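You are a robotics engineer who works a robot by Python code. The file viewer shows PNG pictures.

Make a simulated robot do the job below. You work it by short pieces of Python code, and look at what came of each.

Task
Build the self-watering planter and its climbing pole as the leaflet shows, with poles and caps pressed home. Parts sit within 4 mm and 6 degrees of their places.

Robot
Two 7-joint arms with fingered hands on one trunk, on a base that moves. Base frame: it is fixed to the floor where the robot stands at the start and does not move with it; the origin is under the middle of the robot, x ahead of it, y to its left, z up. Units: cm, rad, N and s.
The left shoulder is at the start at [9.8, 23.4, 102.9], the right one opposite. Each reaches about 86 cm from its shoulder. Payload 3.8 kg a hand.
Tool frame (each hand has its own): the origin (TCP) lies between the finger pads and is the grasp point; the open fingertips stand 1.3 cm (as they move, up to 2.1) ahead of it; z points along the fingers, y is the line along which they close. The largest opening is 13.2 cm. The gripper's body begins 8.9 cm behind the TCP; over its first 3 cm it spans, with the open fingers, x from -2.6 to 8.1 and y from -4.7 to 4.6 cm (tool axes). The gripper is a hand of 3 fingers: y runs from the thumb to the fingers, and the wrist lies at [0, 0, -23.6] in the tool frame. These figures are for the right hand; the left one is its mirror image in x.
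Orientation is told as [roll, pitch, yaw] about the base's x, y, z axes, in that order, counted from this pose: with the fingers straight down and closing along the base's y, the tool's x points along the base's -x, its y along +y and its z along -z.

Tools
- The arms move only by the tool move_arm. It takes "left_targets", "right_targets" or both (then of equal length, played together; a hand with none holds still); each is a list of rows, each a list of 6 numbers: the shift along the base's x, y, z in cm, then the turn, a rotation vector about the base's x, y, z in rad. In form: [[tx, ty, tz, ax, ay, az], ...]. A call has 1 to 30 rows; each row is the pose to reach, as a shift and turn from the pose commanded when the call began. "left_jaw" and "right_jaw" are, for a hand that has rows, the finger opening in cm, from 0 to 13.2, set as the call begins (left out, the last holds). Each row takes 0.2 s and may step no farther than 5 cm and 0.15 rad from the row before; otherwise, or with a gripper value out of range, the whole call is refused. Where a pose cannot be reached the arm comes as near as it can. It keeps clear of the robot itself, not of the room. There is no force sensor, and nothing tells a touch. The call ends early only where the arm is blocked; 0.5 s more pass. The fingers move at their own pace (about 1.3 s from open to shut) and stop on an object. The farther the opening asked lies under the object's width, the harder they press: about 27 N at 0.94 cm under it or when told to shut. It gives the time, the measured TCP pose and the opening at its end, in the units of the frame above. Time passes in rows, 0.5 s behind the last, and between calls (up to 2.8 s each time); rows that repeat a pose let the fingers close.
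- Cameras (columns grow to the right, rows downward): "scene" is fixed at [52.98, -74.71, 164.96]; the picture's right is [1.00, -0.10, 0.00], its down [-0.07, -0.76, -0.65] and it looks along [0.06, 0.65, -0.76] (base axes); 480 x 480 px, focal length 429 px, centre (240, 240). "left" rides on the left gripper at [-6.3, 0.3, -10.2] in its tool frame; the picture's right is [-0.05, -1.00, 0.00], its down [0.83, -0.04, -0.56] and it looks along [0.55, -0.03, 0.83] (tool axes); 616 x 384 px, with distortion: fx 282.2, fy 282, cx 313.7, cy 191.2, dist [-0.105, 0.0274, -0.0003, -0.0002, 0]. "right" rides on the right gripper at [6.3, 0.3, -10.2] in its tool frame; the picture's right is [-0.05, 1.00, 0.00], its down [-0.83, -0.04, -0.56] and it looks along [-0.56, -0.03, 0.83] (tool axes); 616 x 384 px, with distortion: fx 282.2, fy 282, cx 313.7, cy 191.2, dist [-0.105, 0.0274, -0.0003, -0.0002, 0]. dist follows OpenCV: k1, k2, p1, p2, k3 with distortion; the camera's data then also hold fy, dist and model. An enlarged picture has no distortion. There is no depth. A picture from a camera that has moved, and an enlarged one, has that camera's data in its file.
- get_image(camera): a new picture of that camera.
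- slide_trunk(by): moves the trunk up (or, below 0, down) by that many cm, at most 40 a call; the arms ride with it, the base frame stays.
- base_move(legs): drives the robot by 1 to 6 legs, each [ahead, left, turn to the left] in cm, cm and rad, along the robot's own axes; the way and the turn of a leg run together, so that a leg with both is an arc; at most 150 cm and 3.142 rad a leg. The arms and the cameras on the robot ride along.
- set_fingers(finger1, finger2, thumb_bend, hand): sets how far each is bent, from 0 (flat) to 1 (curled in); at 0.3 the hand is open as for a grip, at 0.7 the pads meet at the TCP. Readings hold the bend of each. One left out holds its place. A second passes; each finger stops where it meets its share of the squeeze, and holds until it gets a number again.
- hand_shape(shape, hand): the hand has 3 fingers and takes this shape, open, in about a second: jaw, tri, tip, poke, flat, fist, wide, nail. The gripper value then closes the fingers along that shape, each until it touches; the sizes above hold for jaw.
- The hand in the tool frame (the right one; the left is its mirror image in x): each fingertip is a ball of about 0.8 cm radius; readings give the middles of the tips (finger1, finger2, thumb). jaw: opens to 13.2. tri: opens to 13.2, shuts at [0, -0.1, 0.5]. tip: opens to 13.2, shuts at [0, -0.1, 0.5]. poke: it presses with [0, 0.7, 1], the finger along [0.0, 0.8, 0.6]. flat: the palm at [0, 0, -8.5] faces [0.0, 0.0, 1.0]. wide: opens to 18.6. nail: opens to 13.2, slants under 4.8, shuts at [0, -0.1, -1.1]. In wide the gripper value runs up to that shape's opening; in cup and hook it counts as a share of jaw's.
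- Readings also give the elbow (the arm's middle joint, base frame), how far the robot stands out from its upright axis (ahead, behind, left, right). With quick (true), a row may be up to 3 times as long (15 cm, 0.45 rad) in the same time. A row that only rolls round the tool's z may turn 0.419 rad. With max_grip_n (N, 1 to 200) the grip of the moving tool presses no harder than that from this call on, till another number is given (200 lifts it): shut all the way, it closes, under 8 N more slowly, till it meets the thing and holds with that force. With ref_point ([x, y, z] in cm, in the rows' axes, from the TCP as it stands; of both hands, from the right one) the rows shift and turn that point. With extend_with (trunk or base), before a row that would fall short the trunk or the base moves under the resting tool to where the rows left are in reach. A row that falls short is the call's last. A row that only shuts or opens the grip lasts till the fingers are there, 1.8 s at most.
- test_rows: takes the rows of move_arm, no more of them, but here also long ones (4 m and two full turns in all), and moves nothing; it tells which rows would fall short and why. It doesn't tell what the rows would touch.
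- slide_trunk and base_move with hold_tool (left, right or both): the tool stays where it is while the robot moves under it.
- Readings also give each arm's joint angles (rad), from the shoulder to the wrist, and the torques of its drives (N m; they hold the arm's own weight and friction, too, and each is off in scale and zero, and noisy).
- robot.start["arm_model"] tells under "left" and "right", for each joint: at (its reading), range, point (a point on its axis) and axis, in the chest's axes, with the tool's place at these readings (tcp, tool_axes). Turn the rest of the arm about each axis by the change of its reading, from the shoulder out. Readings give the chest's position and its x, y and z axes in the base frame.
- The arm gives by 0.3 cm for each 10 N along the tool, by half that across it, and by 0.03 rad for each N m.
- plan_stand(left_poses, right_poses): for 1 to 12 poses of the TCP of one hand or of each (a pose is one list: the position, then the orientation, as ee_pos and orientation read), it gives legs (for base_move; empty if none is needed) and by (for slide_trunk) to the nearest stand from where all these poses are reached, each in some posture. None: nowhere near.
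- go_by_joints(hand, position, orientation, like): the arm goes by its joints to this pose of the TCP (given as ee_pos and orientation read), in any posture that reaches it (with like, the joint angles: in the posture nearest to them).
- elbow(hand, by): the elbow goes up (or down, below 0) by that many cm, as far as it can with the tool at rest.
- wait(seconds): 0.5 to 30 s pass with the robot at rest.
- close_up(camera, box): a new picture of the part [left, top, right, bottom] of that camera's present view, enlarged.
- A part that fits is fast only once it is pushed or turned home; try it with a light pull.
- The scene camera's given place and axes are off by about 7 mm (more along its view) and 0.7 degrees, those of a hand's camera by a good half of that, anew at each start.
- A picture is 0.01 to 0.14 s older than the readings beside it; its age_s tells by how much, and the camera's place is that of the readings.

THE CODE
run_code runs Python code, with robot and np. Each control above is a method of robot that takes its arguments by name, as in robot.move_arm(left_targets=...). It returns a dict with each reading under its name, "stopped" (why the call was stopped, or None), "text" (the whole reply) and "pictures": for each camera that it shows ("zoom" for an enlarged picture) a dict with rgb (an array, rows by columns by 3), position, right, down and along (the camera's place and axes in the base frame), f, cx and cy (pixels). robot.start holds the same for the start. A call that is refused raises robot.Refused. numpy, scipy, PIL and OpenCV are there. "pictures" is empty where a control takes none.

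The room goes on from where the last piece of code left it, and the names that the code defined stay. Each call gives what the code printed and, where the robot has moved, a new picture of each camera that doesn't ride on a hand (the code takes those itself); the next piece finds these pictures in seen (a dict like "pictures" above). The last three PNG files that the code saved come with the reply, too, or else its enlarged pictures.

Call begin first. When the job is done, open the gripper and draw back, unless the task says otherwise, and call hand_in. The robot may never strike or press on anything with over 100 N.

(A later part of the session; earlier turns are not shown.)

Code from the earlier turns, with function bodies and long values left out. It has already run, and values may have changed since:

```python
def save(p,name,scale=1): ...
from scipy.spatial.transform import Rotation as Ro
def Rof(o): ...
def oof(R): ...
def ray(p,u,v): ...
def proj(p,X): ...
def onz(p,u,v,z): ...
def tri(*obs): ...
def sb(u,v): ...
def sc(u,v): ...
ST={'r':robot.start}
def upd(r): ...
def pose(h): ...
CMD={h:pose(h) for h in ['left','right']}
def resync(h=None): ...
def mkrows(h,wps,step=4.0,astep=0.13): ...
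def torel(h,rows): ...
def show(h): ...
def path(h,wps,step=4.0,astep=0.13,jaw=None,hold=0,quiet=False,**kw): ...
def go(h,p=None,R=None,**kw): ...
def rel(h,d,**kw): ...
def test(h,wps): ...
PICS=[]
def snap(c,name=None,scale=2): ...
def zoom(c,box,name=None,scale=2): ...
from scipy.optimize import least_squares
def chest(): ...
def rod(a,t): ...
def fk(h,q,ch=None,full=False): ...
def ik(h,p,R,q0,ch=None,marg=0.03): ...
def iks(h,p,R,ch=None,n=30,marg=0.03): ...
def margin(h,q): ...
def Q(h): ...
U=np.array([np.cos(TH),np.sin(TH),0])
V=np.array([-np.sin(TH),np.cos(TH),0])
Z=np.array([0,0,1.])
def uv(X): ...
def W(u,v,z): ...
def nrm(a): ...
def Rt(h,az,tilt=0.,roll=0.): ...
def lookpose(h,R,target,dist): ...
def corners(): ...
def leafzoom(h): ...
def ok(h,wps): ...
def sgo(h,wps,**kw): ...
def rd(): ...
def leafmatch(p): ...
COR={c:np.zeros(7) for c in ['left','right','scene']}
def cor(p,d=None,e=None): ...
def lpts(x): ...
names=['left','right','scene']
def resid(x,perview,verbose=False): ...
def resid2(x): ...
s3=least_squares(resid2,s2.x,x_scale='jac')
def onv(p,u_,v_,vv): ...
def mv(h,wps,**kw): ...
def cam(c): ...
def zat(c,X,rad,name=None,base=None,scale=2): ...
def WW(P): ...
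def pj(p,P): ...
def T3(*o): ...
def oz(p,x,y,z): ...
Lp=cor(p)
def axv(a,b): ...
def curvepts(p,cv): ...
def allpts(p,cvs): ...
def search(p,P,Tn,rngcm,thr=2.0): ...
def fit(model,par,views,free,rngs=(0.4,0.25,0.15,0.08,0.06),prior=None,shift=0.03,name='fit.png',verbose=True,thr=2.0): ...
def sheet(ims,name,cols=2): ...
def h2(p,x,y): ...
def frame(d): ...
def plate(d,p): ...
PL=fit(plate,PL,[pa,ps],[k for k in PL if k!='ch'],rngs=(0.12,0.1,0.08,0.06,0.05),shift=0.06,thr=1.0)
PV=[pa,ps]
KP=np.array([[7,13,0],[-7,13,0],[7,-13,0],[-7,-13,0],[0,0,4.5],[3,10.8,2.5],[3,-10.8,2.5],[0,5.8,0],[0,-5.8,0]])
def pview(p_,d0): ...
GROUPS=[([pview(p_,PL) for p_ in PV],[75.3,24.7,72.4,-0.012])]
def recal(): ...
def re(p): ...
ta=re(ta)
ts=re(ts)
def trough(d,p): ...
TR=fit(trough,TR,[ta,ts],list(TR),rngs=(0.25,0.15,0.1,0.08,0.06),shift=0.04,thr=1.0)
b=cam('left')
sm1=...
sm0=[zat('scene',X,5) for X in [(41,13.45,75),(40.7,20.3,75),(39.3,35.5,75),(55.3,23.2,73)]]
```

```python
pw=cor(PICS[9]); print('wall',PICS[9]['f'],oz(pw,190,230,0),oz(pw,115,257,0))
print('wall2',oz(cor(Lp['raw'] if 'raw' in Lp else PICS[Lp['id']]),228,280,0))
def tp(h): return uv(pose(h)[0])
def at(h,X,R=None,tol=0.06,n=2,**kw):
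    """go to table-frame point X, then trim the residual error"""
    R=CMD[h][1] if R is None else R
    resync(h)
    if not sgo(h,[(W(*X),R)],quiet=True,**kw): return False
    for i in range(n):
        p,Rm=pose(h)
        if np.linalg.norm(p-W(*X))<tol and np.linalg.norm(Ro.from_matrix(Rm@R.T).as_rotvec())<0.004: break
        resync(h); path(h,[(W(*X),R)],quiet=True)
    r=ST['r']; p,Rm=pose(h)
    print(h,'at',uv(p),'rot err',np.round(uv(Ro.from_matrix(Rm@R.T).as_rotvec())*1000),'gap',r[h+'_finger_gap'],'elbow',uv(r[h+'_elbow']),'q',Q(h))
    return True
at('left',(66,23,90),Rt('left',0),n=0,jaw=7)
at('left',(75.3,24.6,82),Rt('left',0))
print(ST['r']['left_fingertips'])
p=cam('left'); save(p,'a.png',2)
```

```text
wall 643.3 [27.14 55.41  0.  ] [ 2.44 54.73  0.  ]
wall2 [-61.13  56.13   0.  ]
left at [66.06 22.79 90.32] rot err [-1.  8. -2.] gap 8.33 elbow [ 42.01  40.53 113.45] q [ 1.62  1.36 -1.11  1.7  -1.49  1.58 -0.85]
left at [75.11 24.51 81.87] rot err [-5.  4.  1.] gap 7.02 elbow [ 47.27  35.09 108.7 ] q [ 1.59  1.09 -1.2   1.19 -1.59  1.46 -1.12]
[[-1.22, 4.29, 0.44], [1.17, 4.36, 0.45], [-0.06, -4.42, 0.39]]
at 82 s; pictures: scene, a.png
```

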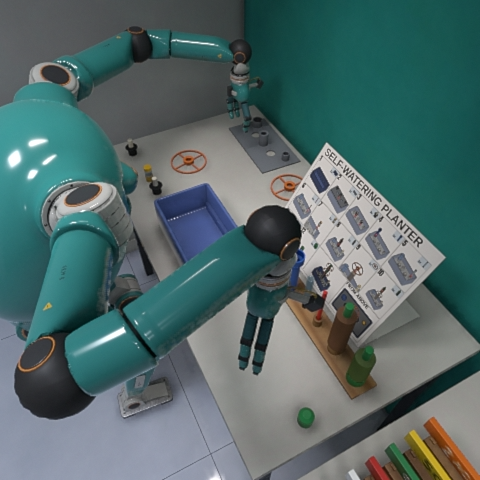

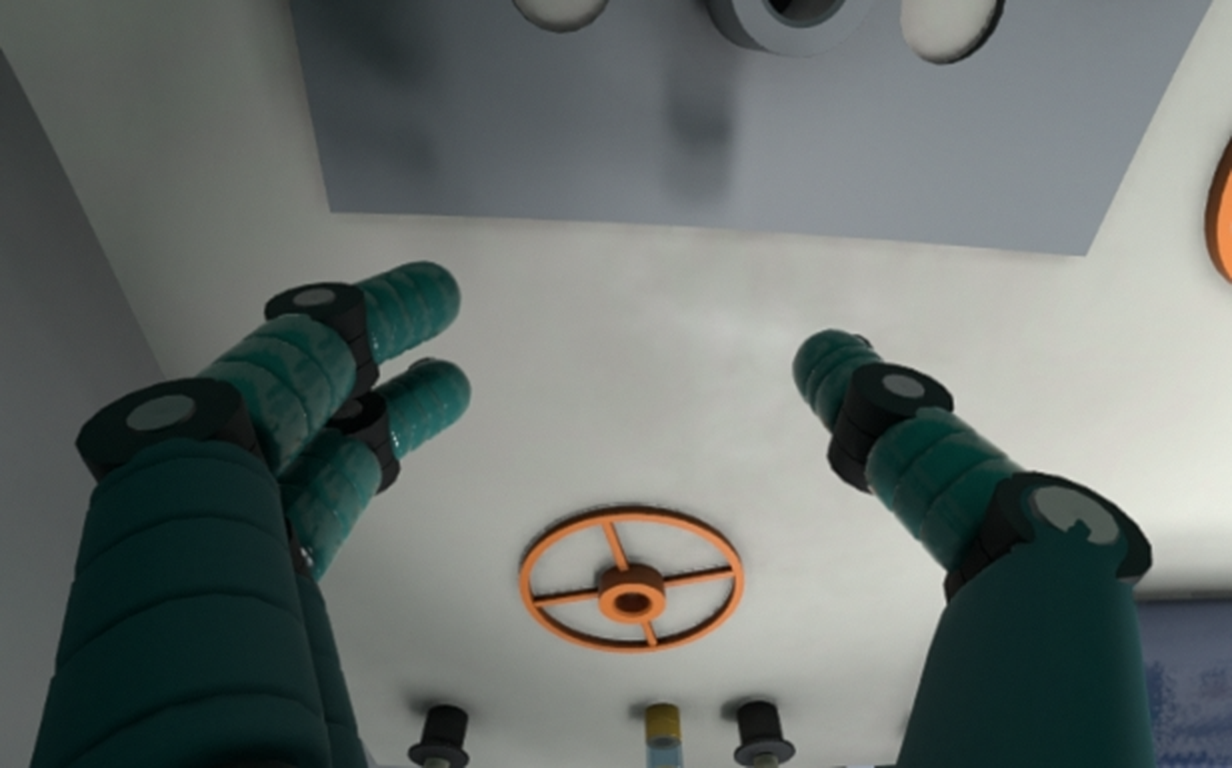

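```python
a_,b_=oz(p,331/2,212/2,72.4),oz(p,1087/2,255/2,72.4); print(a_,b_,np.linalg.norm(a_-b_))
e=nrm(a_-b_); c_=(a_+b_)/2+7.3*np.array([e[1],-e[0],0]); yw=np.arctan2(-e[0],e[1]); print(c_,yw)
print(ST['r']['text'])
at('left',(76,22,90),Rt('left',0,0.25),n=0)
pa=zat('left',c_,11); ps=zat('scene',c_,13)
PL.update(u=c_[0],v=c_[1],z=72.4,yaw=yw)
PL=fit(plate,PL,[pa,ps],['u','v','z','yaw'],rngs=(0.3,0.2,0.15,0.1,0.08,0.06,0.05),shift=0.05,thr=1.0)
z=zoom('scene',[90,80,330,320],'a.png')
```

```text
[75.3  34.72 72.4 ] [75.36  7.09 72.4 ] 27.632335931292804
[82.63 20.92 72.4 ] 0.002227897960493639
t: 81.6
left_ee_pos: [62.15, 48.78, 81.87]
left_orientation: [-0.005, 0.004, 0.351]
left_finger_gap: 7.02
left_shape: jaw
left_bend: [0.49, 0.49, 0.49]
left_fingertips: [[-1.22, 4.29, 0.44], [1.17, 4.36, 0.45], [-0.06, -4.42, 0.39]]
left_joint angles: [1.595, 1.093, -1.199, 1.19, -1.587, 1.457, -1.121]
left_joint torques: [16.75, 5.98, 5.68, -0.24, -0.04, 0.04, 0.03]
left_elbow: [32.37, 49.17, 108.7]
right_ee_pos: [59.18, -40.08, 102.09]
right_orientation: [-0.001, 0.001, 2.696]
right_finger_gap: 13.18
right_shape: jaw
right_bend: [0.3, 0.3, 0.3]
right_fingertips: [[1.22, 7.42, 0.5], [-1.21, 7.34, 0.51], [-0.02, -7.49, 0.44]]
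right_joint angles: [2.077, 2.354, -1.443, 2.114, -1.222, 1.747, -0.539]
right_joint torques: [1.03, -1.47, 6.16, -2.19, -0.03, 0.06, 0.05]
right_elbow: [33.32, -53.86, 119.59]
left joints allow a turn about the tool's z of: [1.745, -4.014]
trunk travel left (down, up): [-40.8, 7.4]
robot x, y, heading: [16.04, -2.83, 0.348]
stands out: [69.8, 28.0, 49.7, 60.4]
chest position: [18.92, -1.89, 110.9]
chest axes: [[0.8663, 0.3157, -0.3871], [-0.3424, 0.9396, 0.0001], [0.3637, 0.1325, 0.922]]
left at [76.2  22.1  90.07] rot err [ 7. -4. -2.] gap 7.02 elbow [ 44.44  37.74 112.46] q [ 1.65  1.24 -1.14  1.52 -1.7   1.38 -0.9 ]
{'u': 82.478, 'v': 20.882, 'z': 72.582, 'yaw': -0.0}
   ['left 470/664 [0.02 0.06]', 'scene 585/664 [0.06 0.07]']
at 83 s; pictures: scene, fit.png, a.png
```

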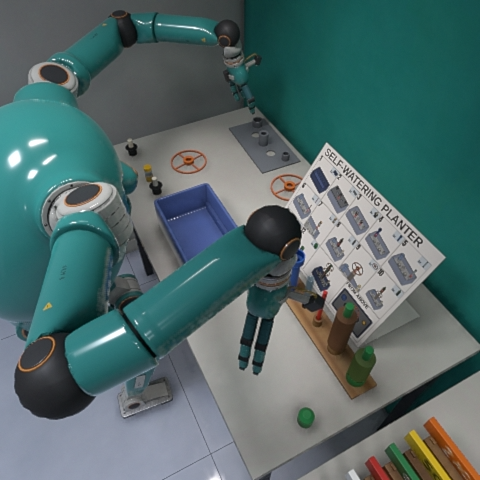

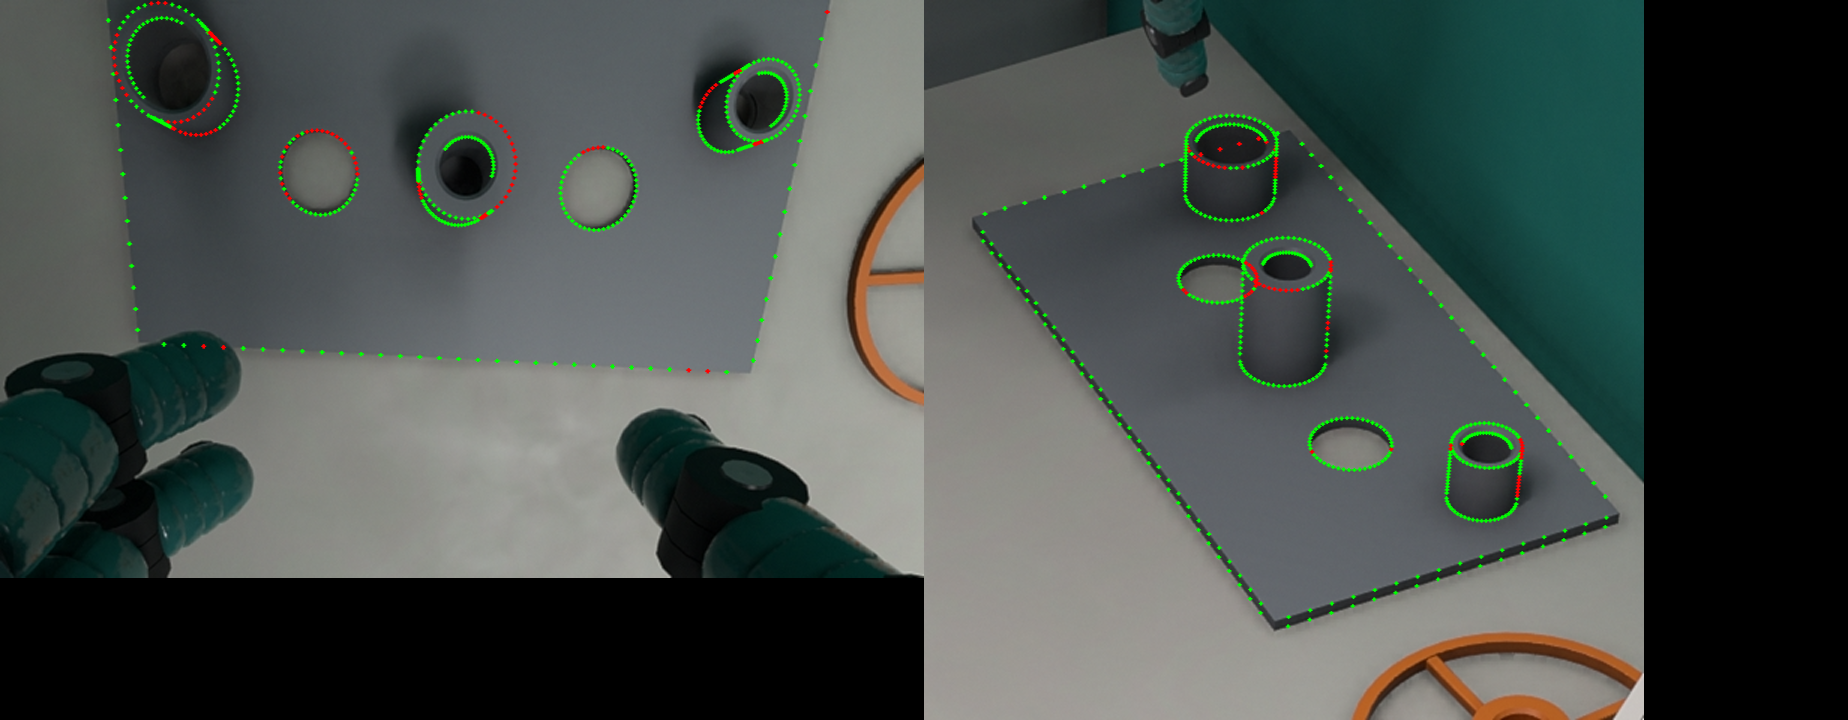

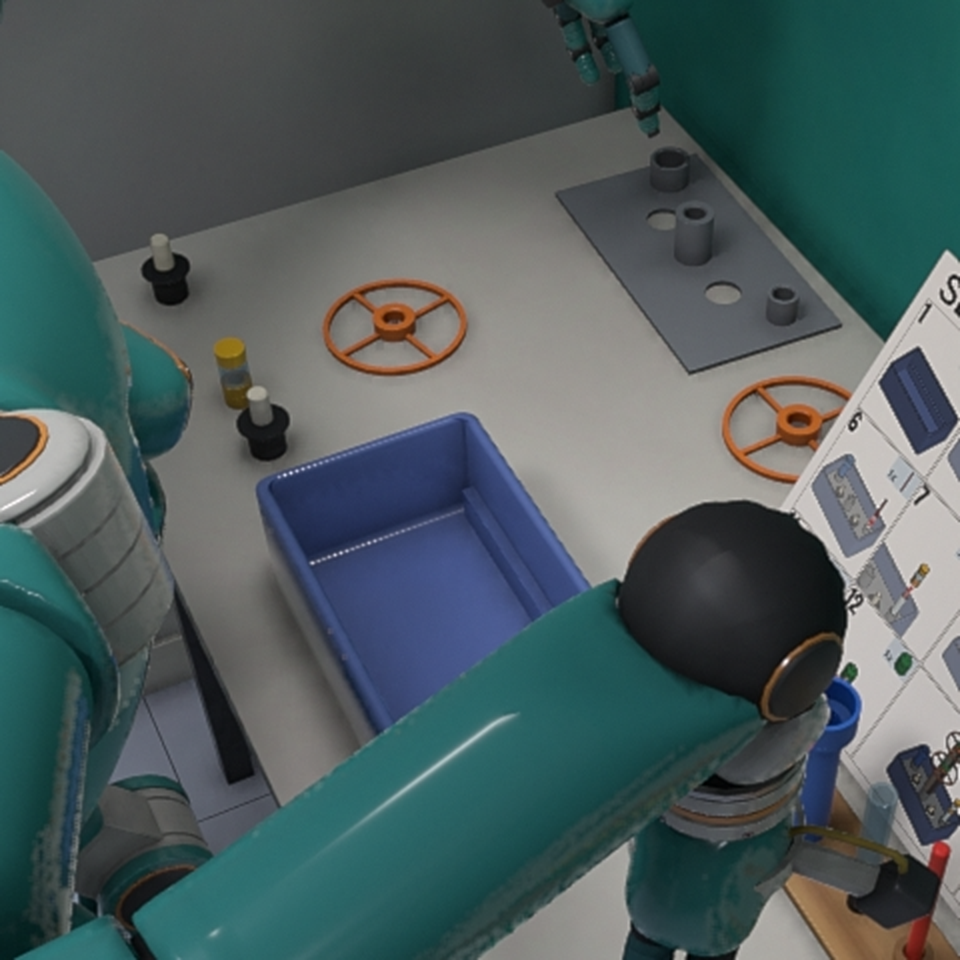

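```python
print('corner of walls',onv(z if False else cor(z),612/2,60/2,55.5),'table corner',oz(cor(z),656/2,103/2,72),'table front',oz(cor(z),180/2,590/2,72),oz(cor(z),270/2,790/2,72))
at('right',(40,-55,92),Rt('right',-1.3,-0.3),n=0)
pr_=cam('right'); save(pr_,'a.png',2)
```

```text
corner of walls [90.78 55.5  70.6 ] table corner [90.43 44.54 72.  ] table front [30.29  1.66 72.  ] [ 30.81 -18.52  72.  ]
right at [ 40.01 -55.24  91.96] rot err [ 1.  5. -7.] gap 13.18 elbow [ 12.81 -61.95 119.93] q [ 1.96  2.36 -1.77  2.08 -1.09  1.43 -0.22]
at 84 s; pictures: scene, a.png
```

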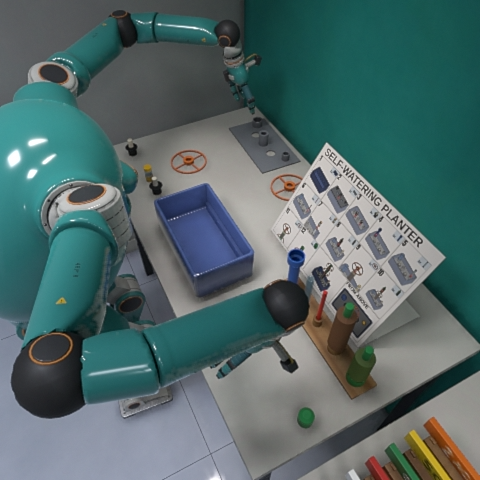

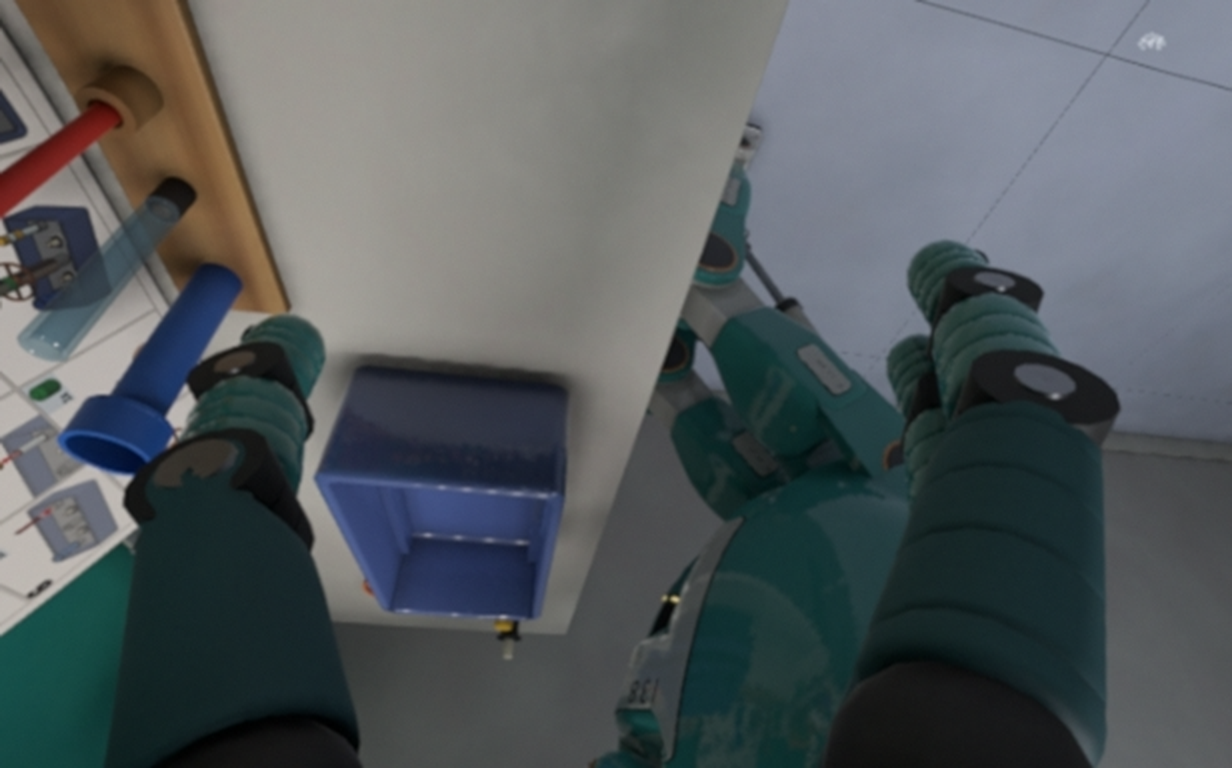

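```python
for n,xy,vv in [('waist',(738,520),-8.3),('belly',(690,565),-8.3),('belly2',(640,640),-8.3),('chestcam',(590,762),-8.3),('thighL',(690,480),3),('thighR',(720,370),-20),('kneeR',(690,295),-20),('kneeL',(655,400),3)]: print(n,onv(pr_,xy[0]/2,xy[1]/2,vv))
print(oz(pr_,785/2,5,72),oz(pr_,567/2,633/2,72))
for du in (0,4,7):
  for zt in (0,-5):
    cp,cR=chest(); ch=(cp+du*U+zt*Z+(-zt)*0.22*U,cR)
    print(du,zt,[ (np.round(q,2).tolist(),round(e,2)) for q,e in [ik('left',W(82.5,20.9,75.3),Rt('left',az),Q('left'),ch) for az in (1.57,)]])
```

```text
waist [15.38 -8.3  71.73]
belly [21.71 -8.3  77.5 ]
belly2 [27.48 -8.3  85.49]
chestcam [32.22 -8.3  95.99]
thighL [16.6   3.   60.33]
thighR [ 20.35 -20.    59.55]
kneeR [ 22.75 -20.    47.77]
kneeL [21.09  3.   46.64]
[ 32.39 -57.86  72.  ] [28.52 41.31 72.  ]
0 0 [([1.7, 0.53, -1.3, 0.19, -1.55, 1.37, 0.01], np.float64(0.07))]
0 -5 [([1.68, 0.77, -1.17, 0.67, -1.67, 1.48, 0.26], np.float64(0.0))]
4 0 [([1.56, 0.85, -1.19, 0.89, -1.68, 1.39, 0.38], np.float64(0.0))]
4 -5 [([1.61, 0.95, -1.18, 1.06, -1.65, 1.47, 0.45], np.float64(0.0))]
7 0 [([1.51, 0.96, -1.19, 1.13, -1.68, 1.38, 0.5], np.float64(0.0))]
7 -5 [([1.57, 1.05, -1.18, 1.26, -1.64, 1.45, 0.56], np.float64(0.0))]
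at 84 s; pictures: none, as the robot has not moved
```

```python
at('right',(36,-55,98),Rt('right',-1.3,0),n=0)
at('left',(68,21,88),Rt('left',np.pi/2),n=0)
r=upd(robot.base_move(legs=[[6,0,0]])); resync(); print(r['stopped'],uv(r['robot x, y, heading'][:2]+[0]))
at('left',(82.5,20.9,83),Rt('left',np.pi/2),n=1)
pa=zat('left',(82.5,19,73),9); ps=zat('scene',(82.5,20.9,73),13)
PL=fit(plate,PL,[pa,ps],['u','v','z','yaw'],rngs=(0.3,0.2,0.15,0.1,0.08,0.06,0.05),shift=0.05,thr=1.0)
```

```text
right at [ 36.08 -54.86  97.91] rot err [-2. -5.  0.] gap 13.18 elbow [  6.84 -60.35 116.26] q [ 2.18  2.56 -1.57  2.38 -1.28  1.72  0.01]
left at [68.19 21.28 87.9 ] rot err [5. 2. 5.] gap 7.02 elbow [ 43.92  38.71 112.08] q [ 1.61  1.27 -1.13  1.63 -1.55  1.56  0.74]
None [20.27 -8.71  0.  ]
left at [82.57 21.07 82.97] rot err [ 6. -3. -5.] gap 7.02 elbow [ 55.18  32.55 108.71] q [ 1.63  1.01 -1.17  1.16 -1.63  1.51  0.5 ]
{'u': 82.621, 'v': 20.941, 'z': 72.463, 'yaw': -0.0}
   ['left 374/664 [ 0.03 -0.03]', 'scene 559/664 [-0.04  0.04]']
at 91 s; pictures: scene, fit.png
```

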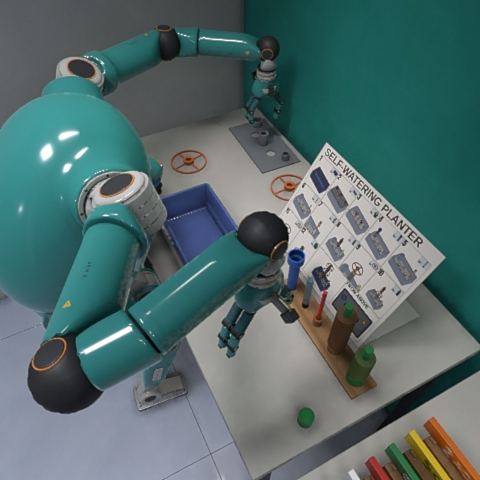

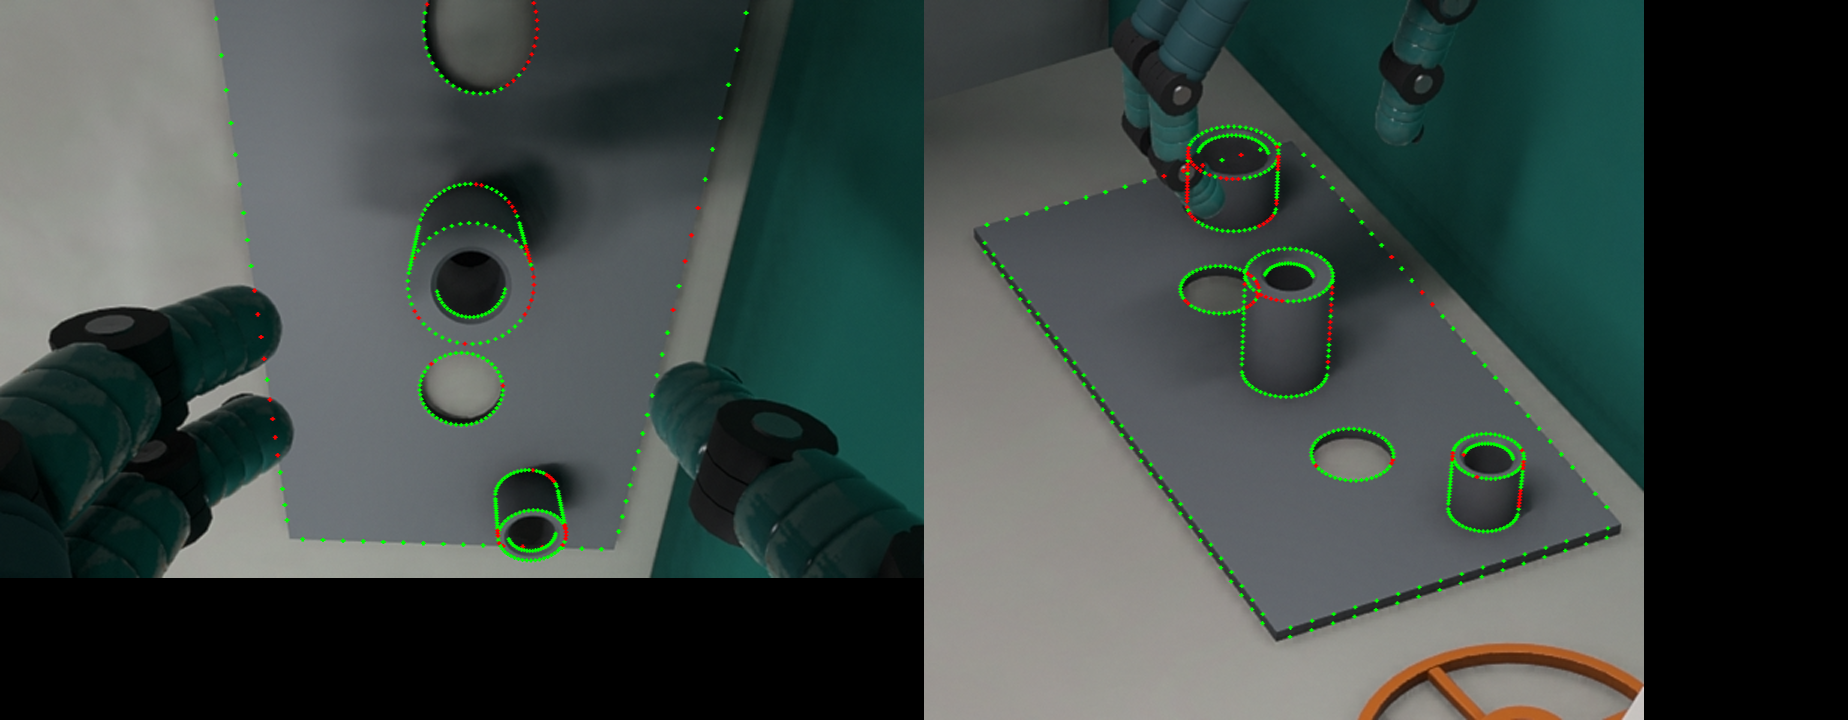

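```python
def grip(h,g,n=3,**kw):
    r=upd(robot.move_arm(**{h+'_targets':[[0.]*6]*n,h+'_jaw':float(g)},**kw))
    print('gap',r[h+'_finger_gap'],'tips',r[h+'_fingertips'],'tcp',tp(h),r['stopped'] or '')
at('left',(82.68,20.93,76.0),Rt('left',np.pi/2),n=1,step=2,jaw=6)
p=cam('left'); save(p,'a.png',2)
```

```text
left at [82.68 21.05 76.11] rot err [ 3. -1.  5.] gap 5.95 elbow [ 55.31  31.17 105.41] q [ 1.54  0.94 -1.2   1.07 -1.67  1.39  0.47]
at 93 s; pictures: scene, a.png
```

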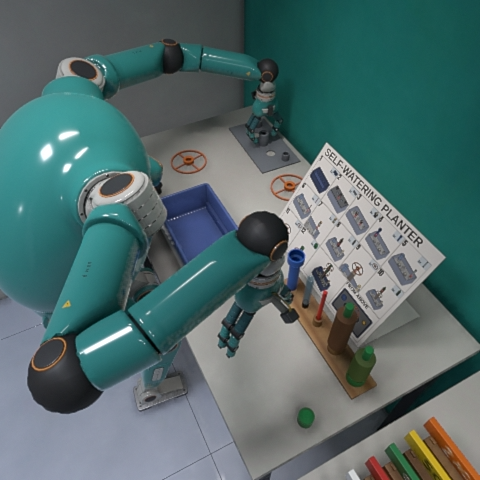

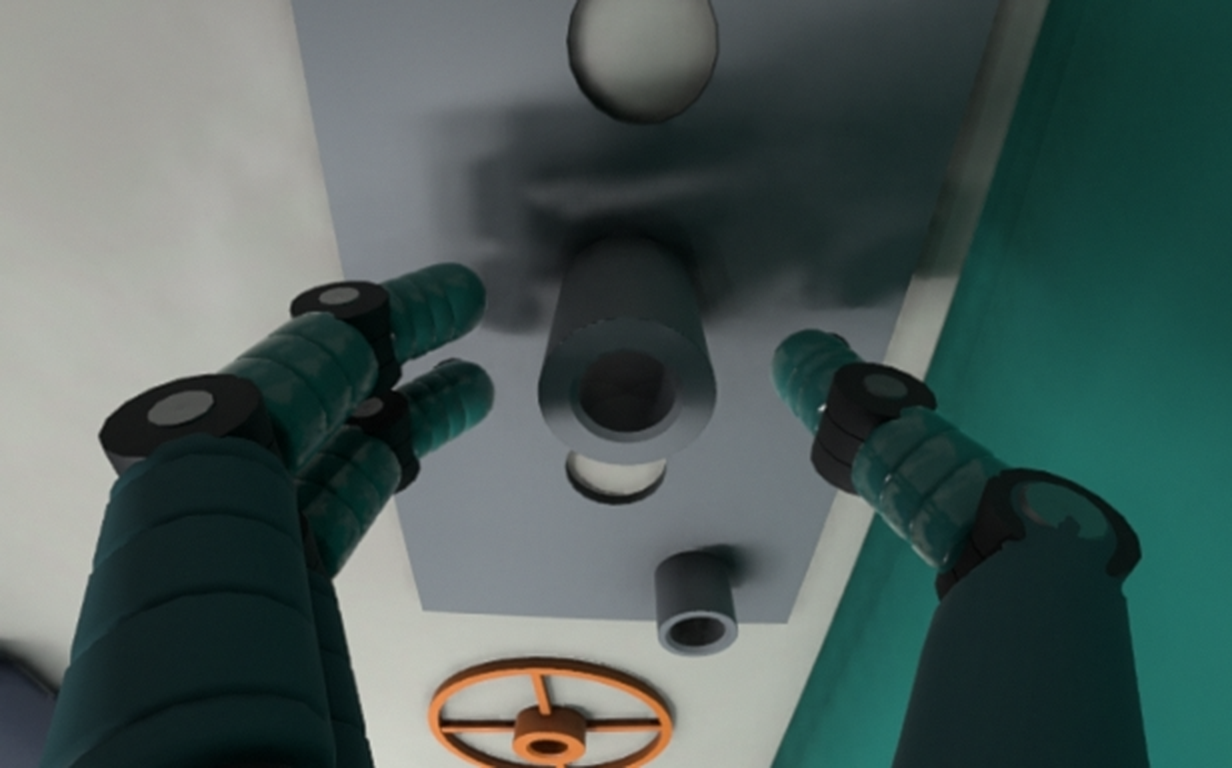

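```python
grip('left',0,n=6)
rel('left',-0.5*U+3*Z,step=1.0)
pa=zat('left',(82,18,75.5),9); ps=zat('scene',(82.1,20.9,76),13)
t_=tp('left'); d=dict(PL); d.update(u=t_[0]-0.06,v=t_[1]-0.05,z=t_[2]-3.65,rx=0,ry=0)
d=fit(plate,d,[pa,ps],['u','v','z','yaw','rx','ry'],rngs=(0.4,0.3,0.2,0.15,0.1,0.08,0.06,0.05),shift=0.05,thr=1.0); print(t_)
```

```text
gap 2.74 tips [[-1.17, 2.01, 0.52], [1.19, 2.02, 0.54], [-0.06, -2.09, 0.21]] tcp [82.7  21.06 76.1 ] 
left pos [70.06 47.97 78.99] ori [-0.001, -0.005, 1.926] err [ 0.04  0.13 -0.01] [0.005, 0.001, 0.005] gap 2.75 q [ 1.57  0.99 -1.18  1.15 -1.66  1.44  0.5 ] t 96.9
{'u': 82.154, 'v': 21.178, 'z': 75.505, 'yaw': -0.011, 'rx': 0.015, 'ry': -0.016}
   ['left 353/664 [-0.01  0.06]', 'scene 505/664 [0.05 0.13]']
[82.26 21.04 78.99]
at 97 s; pictures: scene, fit.png
```

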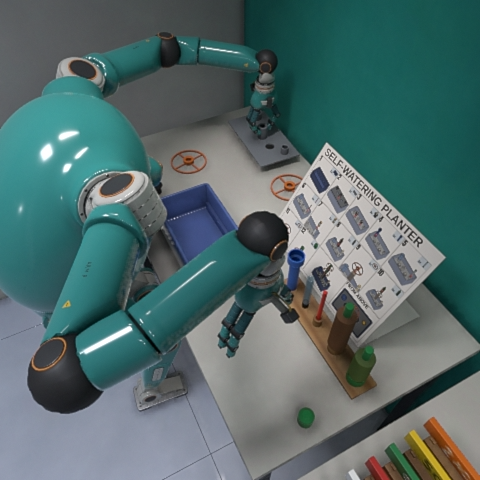

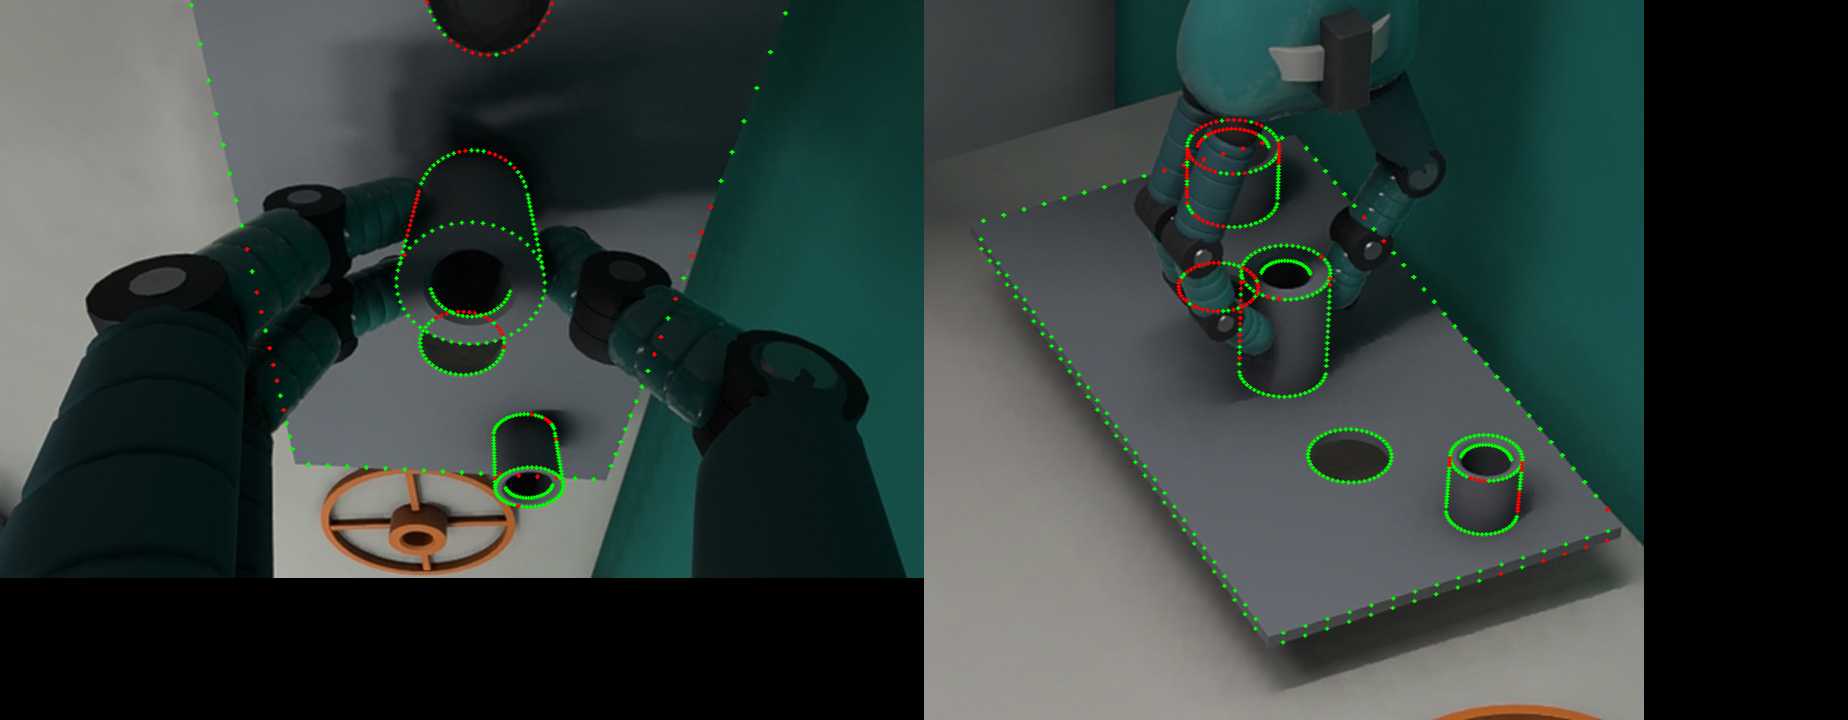

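```python
BT=np.stack([U,V,Z],1)   # table frame -> base
def toolT(h): p,R=pose(h); return uv(p),BT.T@R
def held(h,o,R):
    p,Rr=toolT(h); return Rr.T@(np.array(o)-p),Rr.T@R
def heldnow(h,G):
    p,Rr=toolT(h); return p+Rr@G[0],Rr@G[1]
def toolfor(G,o,R):
    Rr=R@G[1].T; return np.array(o)-Rr@G[0],BT@Rr
def Rz(a): return Ro.from_euler('z',a).as_matrix()
def dpose(d0,o,R):
    d=dict(d0); e=Ro.from_matrix(R).as_euler('xyz'); d.update(u=o[0],v=o[1],z=o[2],rx=e[0],ry=e[1],yaw=e[2]); return d
G=held('left',*frame(d)); print(G)
at('left',(78,20,89),Rt('left',np.pi/2),n=0,step=2.5)
at('left',(70,17,90),Rt('left',np.pi/2),n=0,step=2.5)
r=upd(robot.base_move(legs=[[-13,0,0]])); resync(); print(r['stopped'],uv(r['robot x, y, heading'][:2]+[0]),tp('left'))
at('left',(47,5,90),Rt('left',np.pi/2),n=0,step=2.5)
X,R=toolfor(G,(TR['u'],TR['v'],84.5),Rz(TR['yaw'])); at('left',X,R,step=2.5,n=1)
pa=zat('left',(46,-17,84.5),9,'a.png'); ps=zat('scene',(46,-14.5,82),17,'b.png')
d=fit(plate,dpose(PL,*heldnow('left',G)),[pa,ps],['u','v','z','yaw','rx','ry'],rngs=(0.3,0.2,0.15,0.1,0.08,0.06,0.05),shift=0.05,thr=1.0)
```

```text
(array([-0.12,  0.11,  3.49]), array([[ 0.02, -1.  ,  0.01],
       [-1.  , -0.02,  0.02],
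       [-0.02, -0.01, -1.  ]]))
left at [78.02 20.02 89.06] rot err [-3. -1.  6.] gap 2.76 elbow [ 52.37  36.08 111.51] q [ 1.66  1.16 -1.11  1.44 -1.57  1.6   0.66]
left at [69.65 17.18 89.93] rot err [ 1. -2. -2.] gap 2.74 elbow [ 49.2   39.1  113.14] q [ 1.62  1.3  -1.09  1.85 -1.52  1.58  0.92]
None [ 7.1 -8.4  0. ] [56.52 17.16 89.81]
left at [46.81  5.02 89.96] rot err [-1.  1. -5.] gap 2.74 elbow [ 40.75  34.09 111.72] q [ 1.69  1.1  -1.1   2.18 -1.53  1.63  1.46]
left at [ 46.28 -14.42  87.87] rot err [-2. -2. -1.] gap 2.74 elbow [ 46.79  15.77 109.6 ] q [ 1.84  0.49 -1.22  1.78 -1.62  1.63  1.72]
{'u': 46.355, 'v': -14.648, 'z': 84.392, 'yaw': 0.007, 'rx': -0.003, 'ry': -0.003}
   ['left 362/664 [-0.1  -0.02]', 'scene 167/664 [-0.15 -0.05]']
at 106 s; pictures: scene, a.png, b.png, fit.png
```

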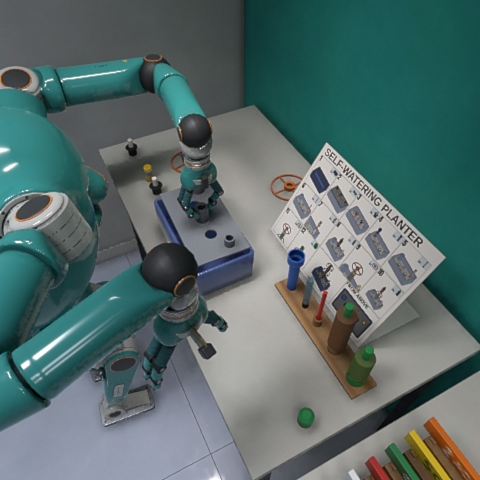

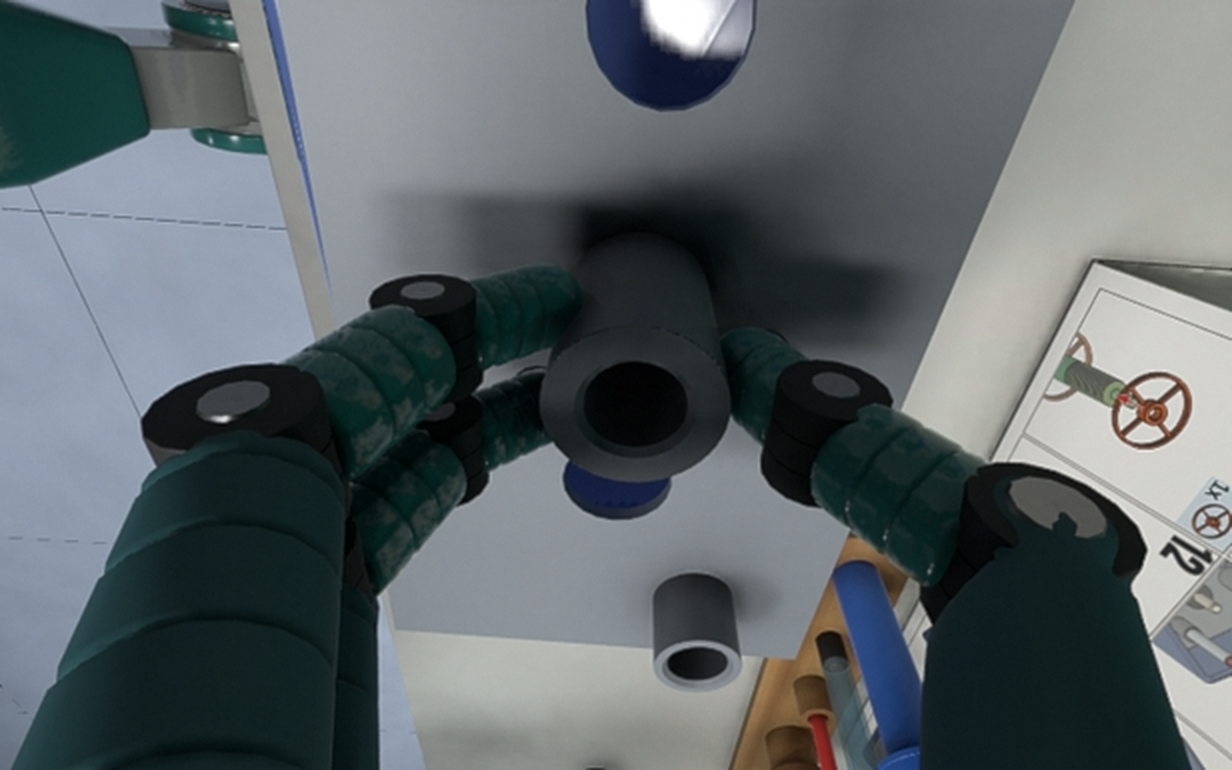

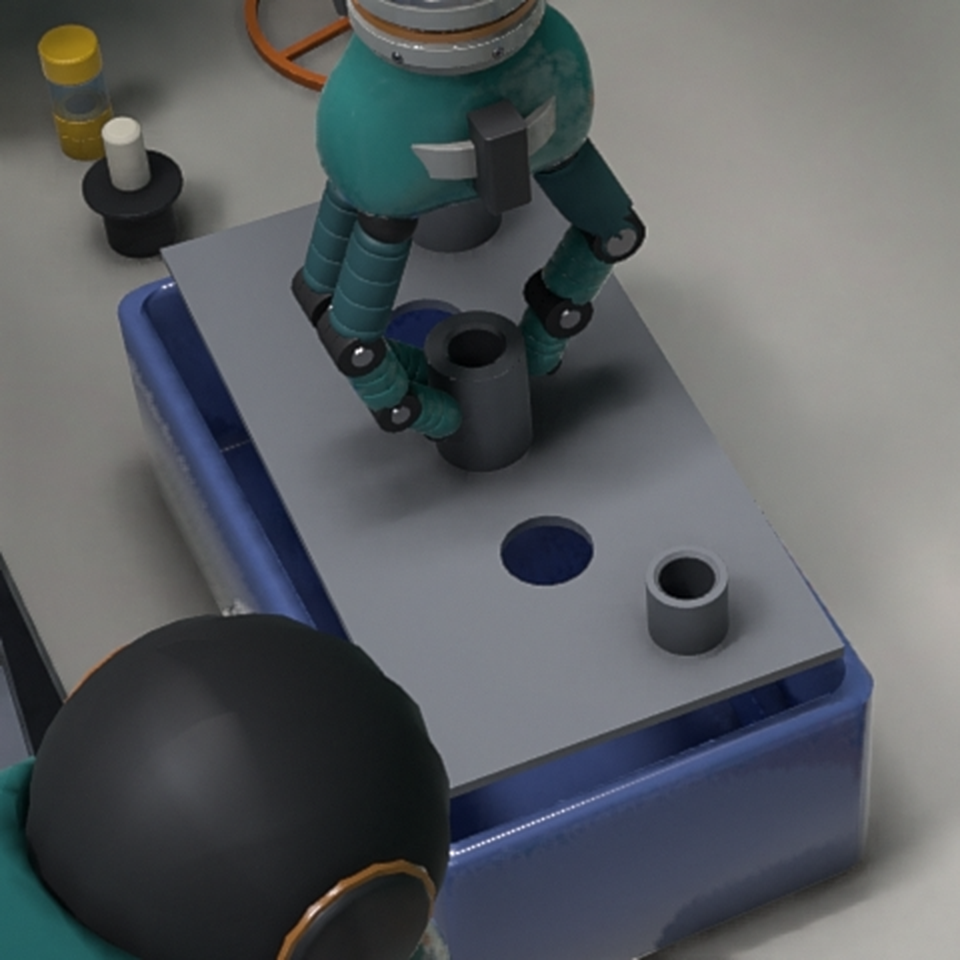

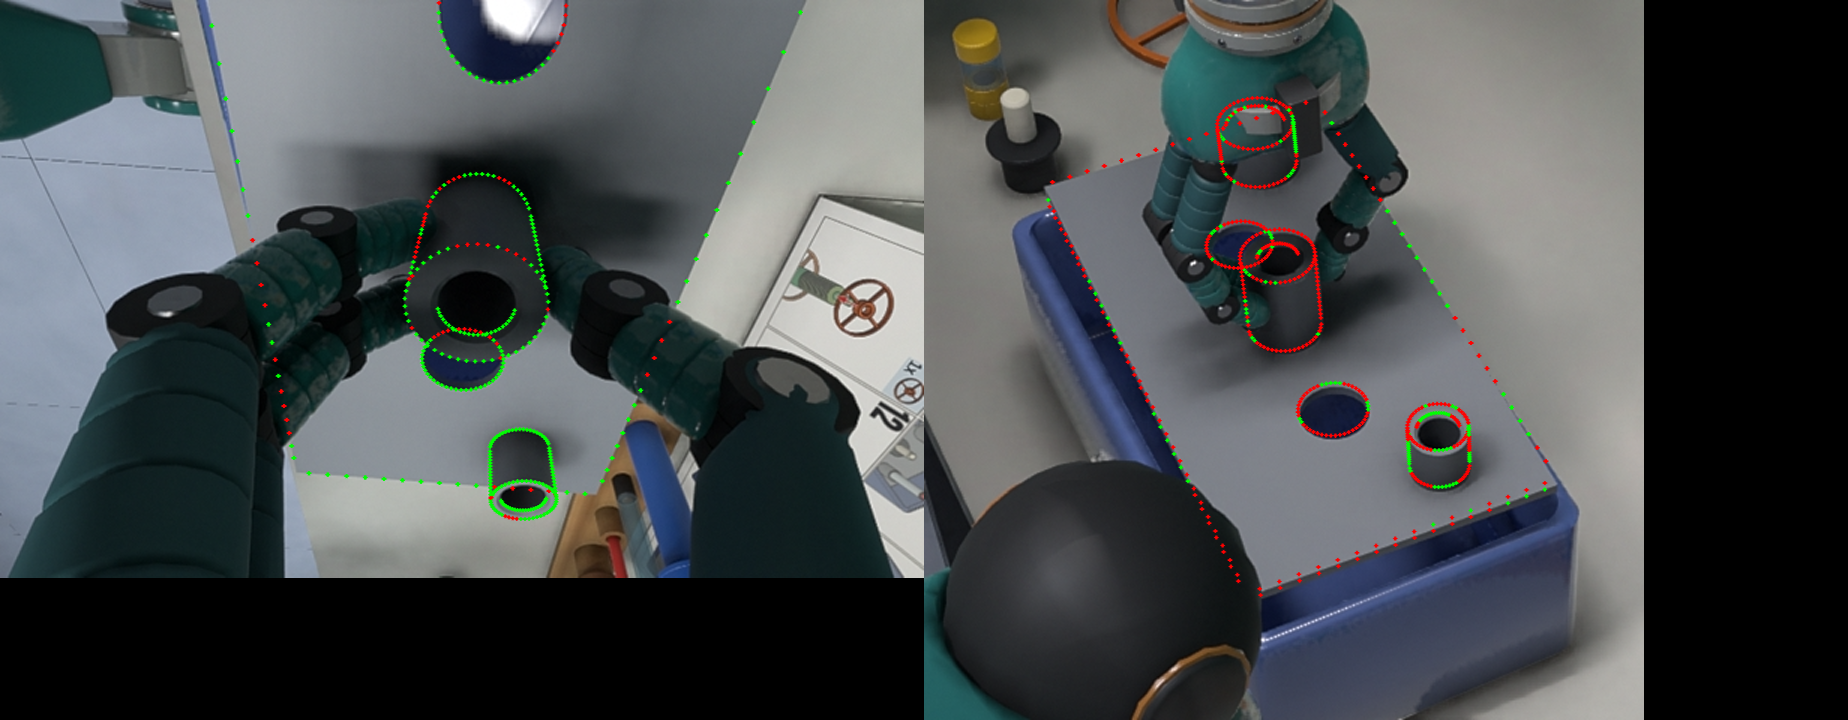

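```python
at('right',(30,-62,98),Rt('right',-1.3,0),n=0)
rd()
def both(model,d0,views,free,**kw):
    out=[]
    for p_ in views:
        out.append(fit(model,d0,[p_],free,shift=0,**kw))
    return out
pa=zat('left',(46,-17,84.5),9); ps=zat('scene',(46,-14.5,82),17)
d1=fit(plate,d,[pa],['u','v','z','yaw','rx','ry'],rngs=(0.3,0.2,0.15,0.1,0.08,0.06,0.05),shift=0,thr=1.0,name='a.png')
d0=dict(d1); d0['v']-=0.25
d2=fit(plate,d0,[ps],['u','v','yaw'],rngs=(0.3,0.2,0.15,0.1,0.08,0.06,0.05),shift=0,thr=1.0,name=None)
d2=fit(plate,d2,[ps],['u','v','z','yaw','rx','ry'],rngs=(0.15,0.1,0.08,0.06,0.05),shift=0,thr=1.0,name='b.png')
print(tp('left'),held('left',*frame(d1)))
print(pj(ps,[[46.06+6.5,-14.46,76]]))
```

```text
right at [ 30.17 -62.17  97.97] rot err [ 6.  3. -1.] gap 13.18 elbow [  0.69 -60.59 117.86] q [ 2.08  2.52 -1.61  2.12 -1.32  1.67 -0.23]
{'u': 46.262, 'v': -14.626, 'z': 84.418, 'yaw': 0.002, 'rx': -0.001, 'ry': 0.0}
   ['left 381/664 [0. 0.]']
{'u': 46.258, 'v': -14.751, 'yaw': 0.001}
   ['scene 387/664 [0. 0.]']
{'u': 46.341, 'v': -14.528, 'z': 84.171, 'yaw': 0.002, 'rx': 0.002, 'ry': -0.001}
   ['scene 417/664 [-0.  0.]']
[ 46.3  -14.41  87.9 ] (array([ 0.18, -0.  ,  3.48]), array([[ 0.05, -1.  ,  0.01],
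       [-1.  , -0.05,  0.01],
       [-0.01, -0.01, -1.  ]]))
[[327.04 266.38]]
at 107 s; pictures: scene, a.png, b.png
```

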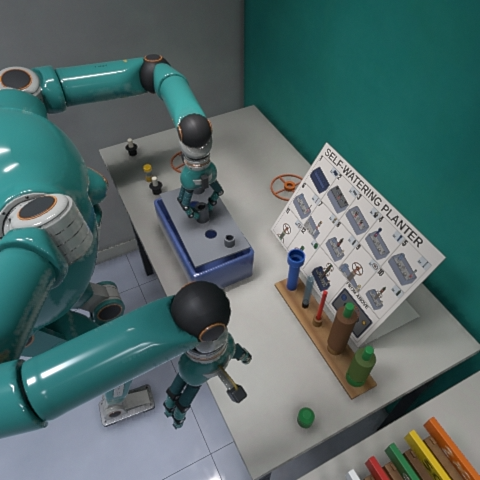

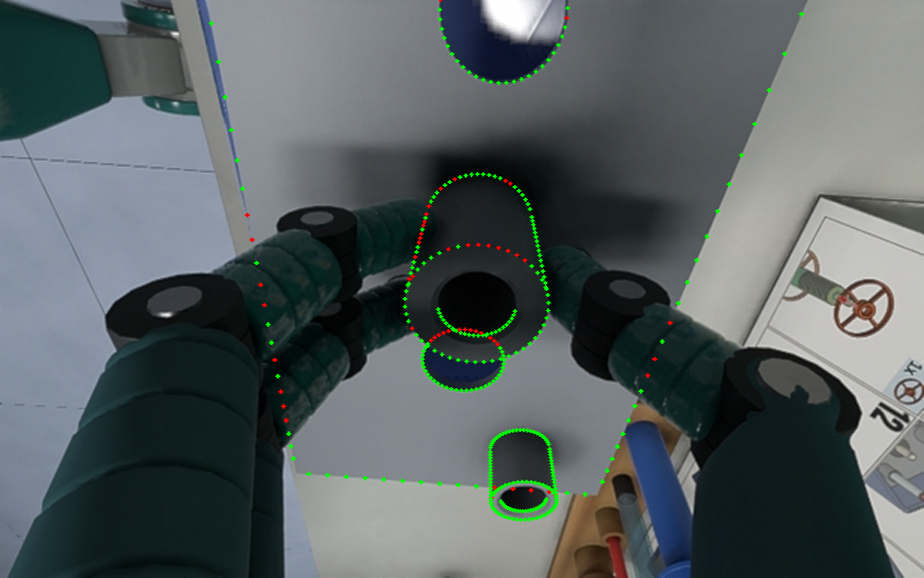

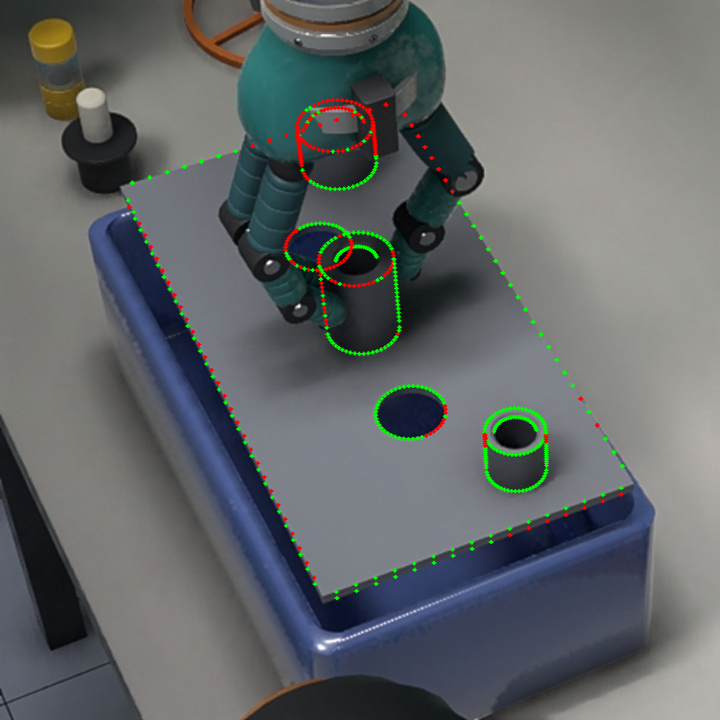

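```python
def measplate(h='left',scene=True,name='fit.png'):
    global G
    o,R=heldnow(h,G); vs=[zat(h,o+[0,-2.5,0],9)]
    d=fit(plate,dpose(PL,o,R),vs,['u','v','z','yaw','rx','ry'],rngs=(0.25,0.2,0.15,0.1,0.08,0.06,0.05),shift=0,thr=1.0,name=None)
    G=held(h,*frame(d)); return d
G=held('left',*frame(d1))
X,R=toolfor(G,(TR['u'],TR['v'],83.2),Rz(TR['yaw'])); at('left',X,R,step=1,n=2)
d=measplate(); ps=zat('scene',(46,-14.5,82),17,'b.png')
```

```text
left at [ 46.24 -14.05  86.71] rot err [-2.  1.  3.] gap 2.74 elbow [ 47.01  16.22 108.77] q [ 1.82  0.5  -1.23  1.8  -1.64  1.62  1.76]
{'u': 46.126, 'v': -14.313, 'z': 83.131, 'yaw': 0.037, 'rx': -0.003, 'ry': 0.003}
   ['left 366/664 [0. 0.]']
at 109 s; pictures: scene, b.png
```

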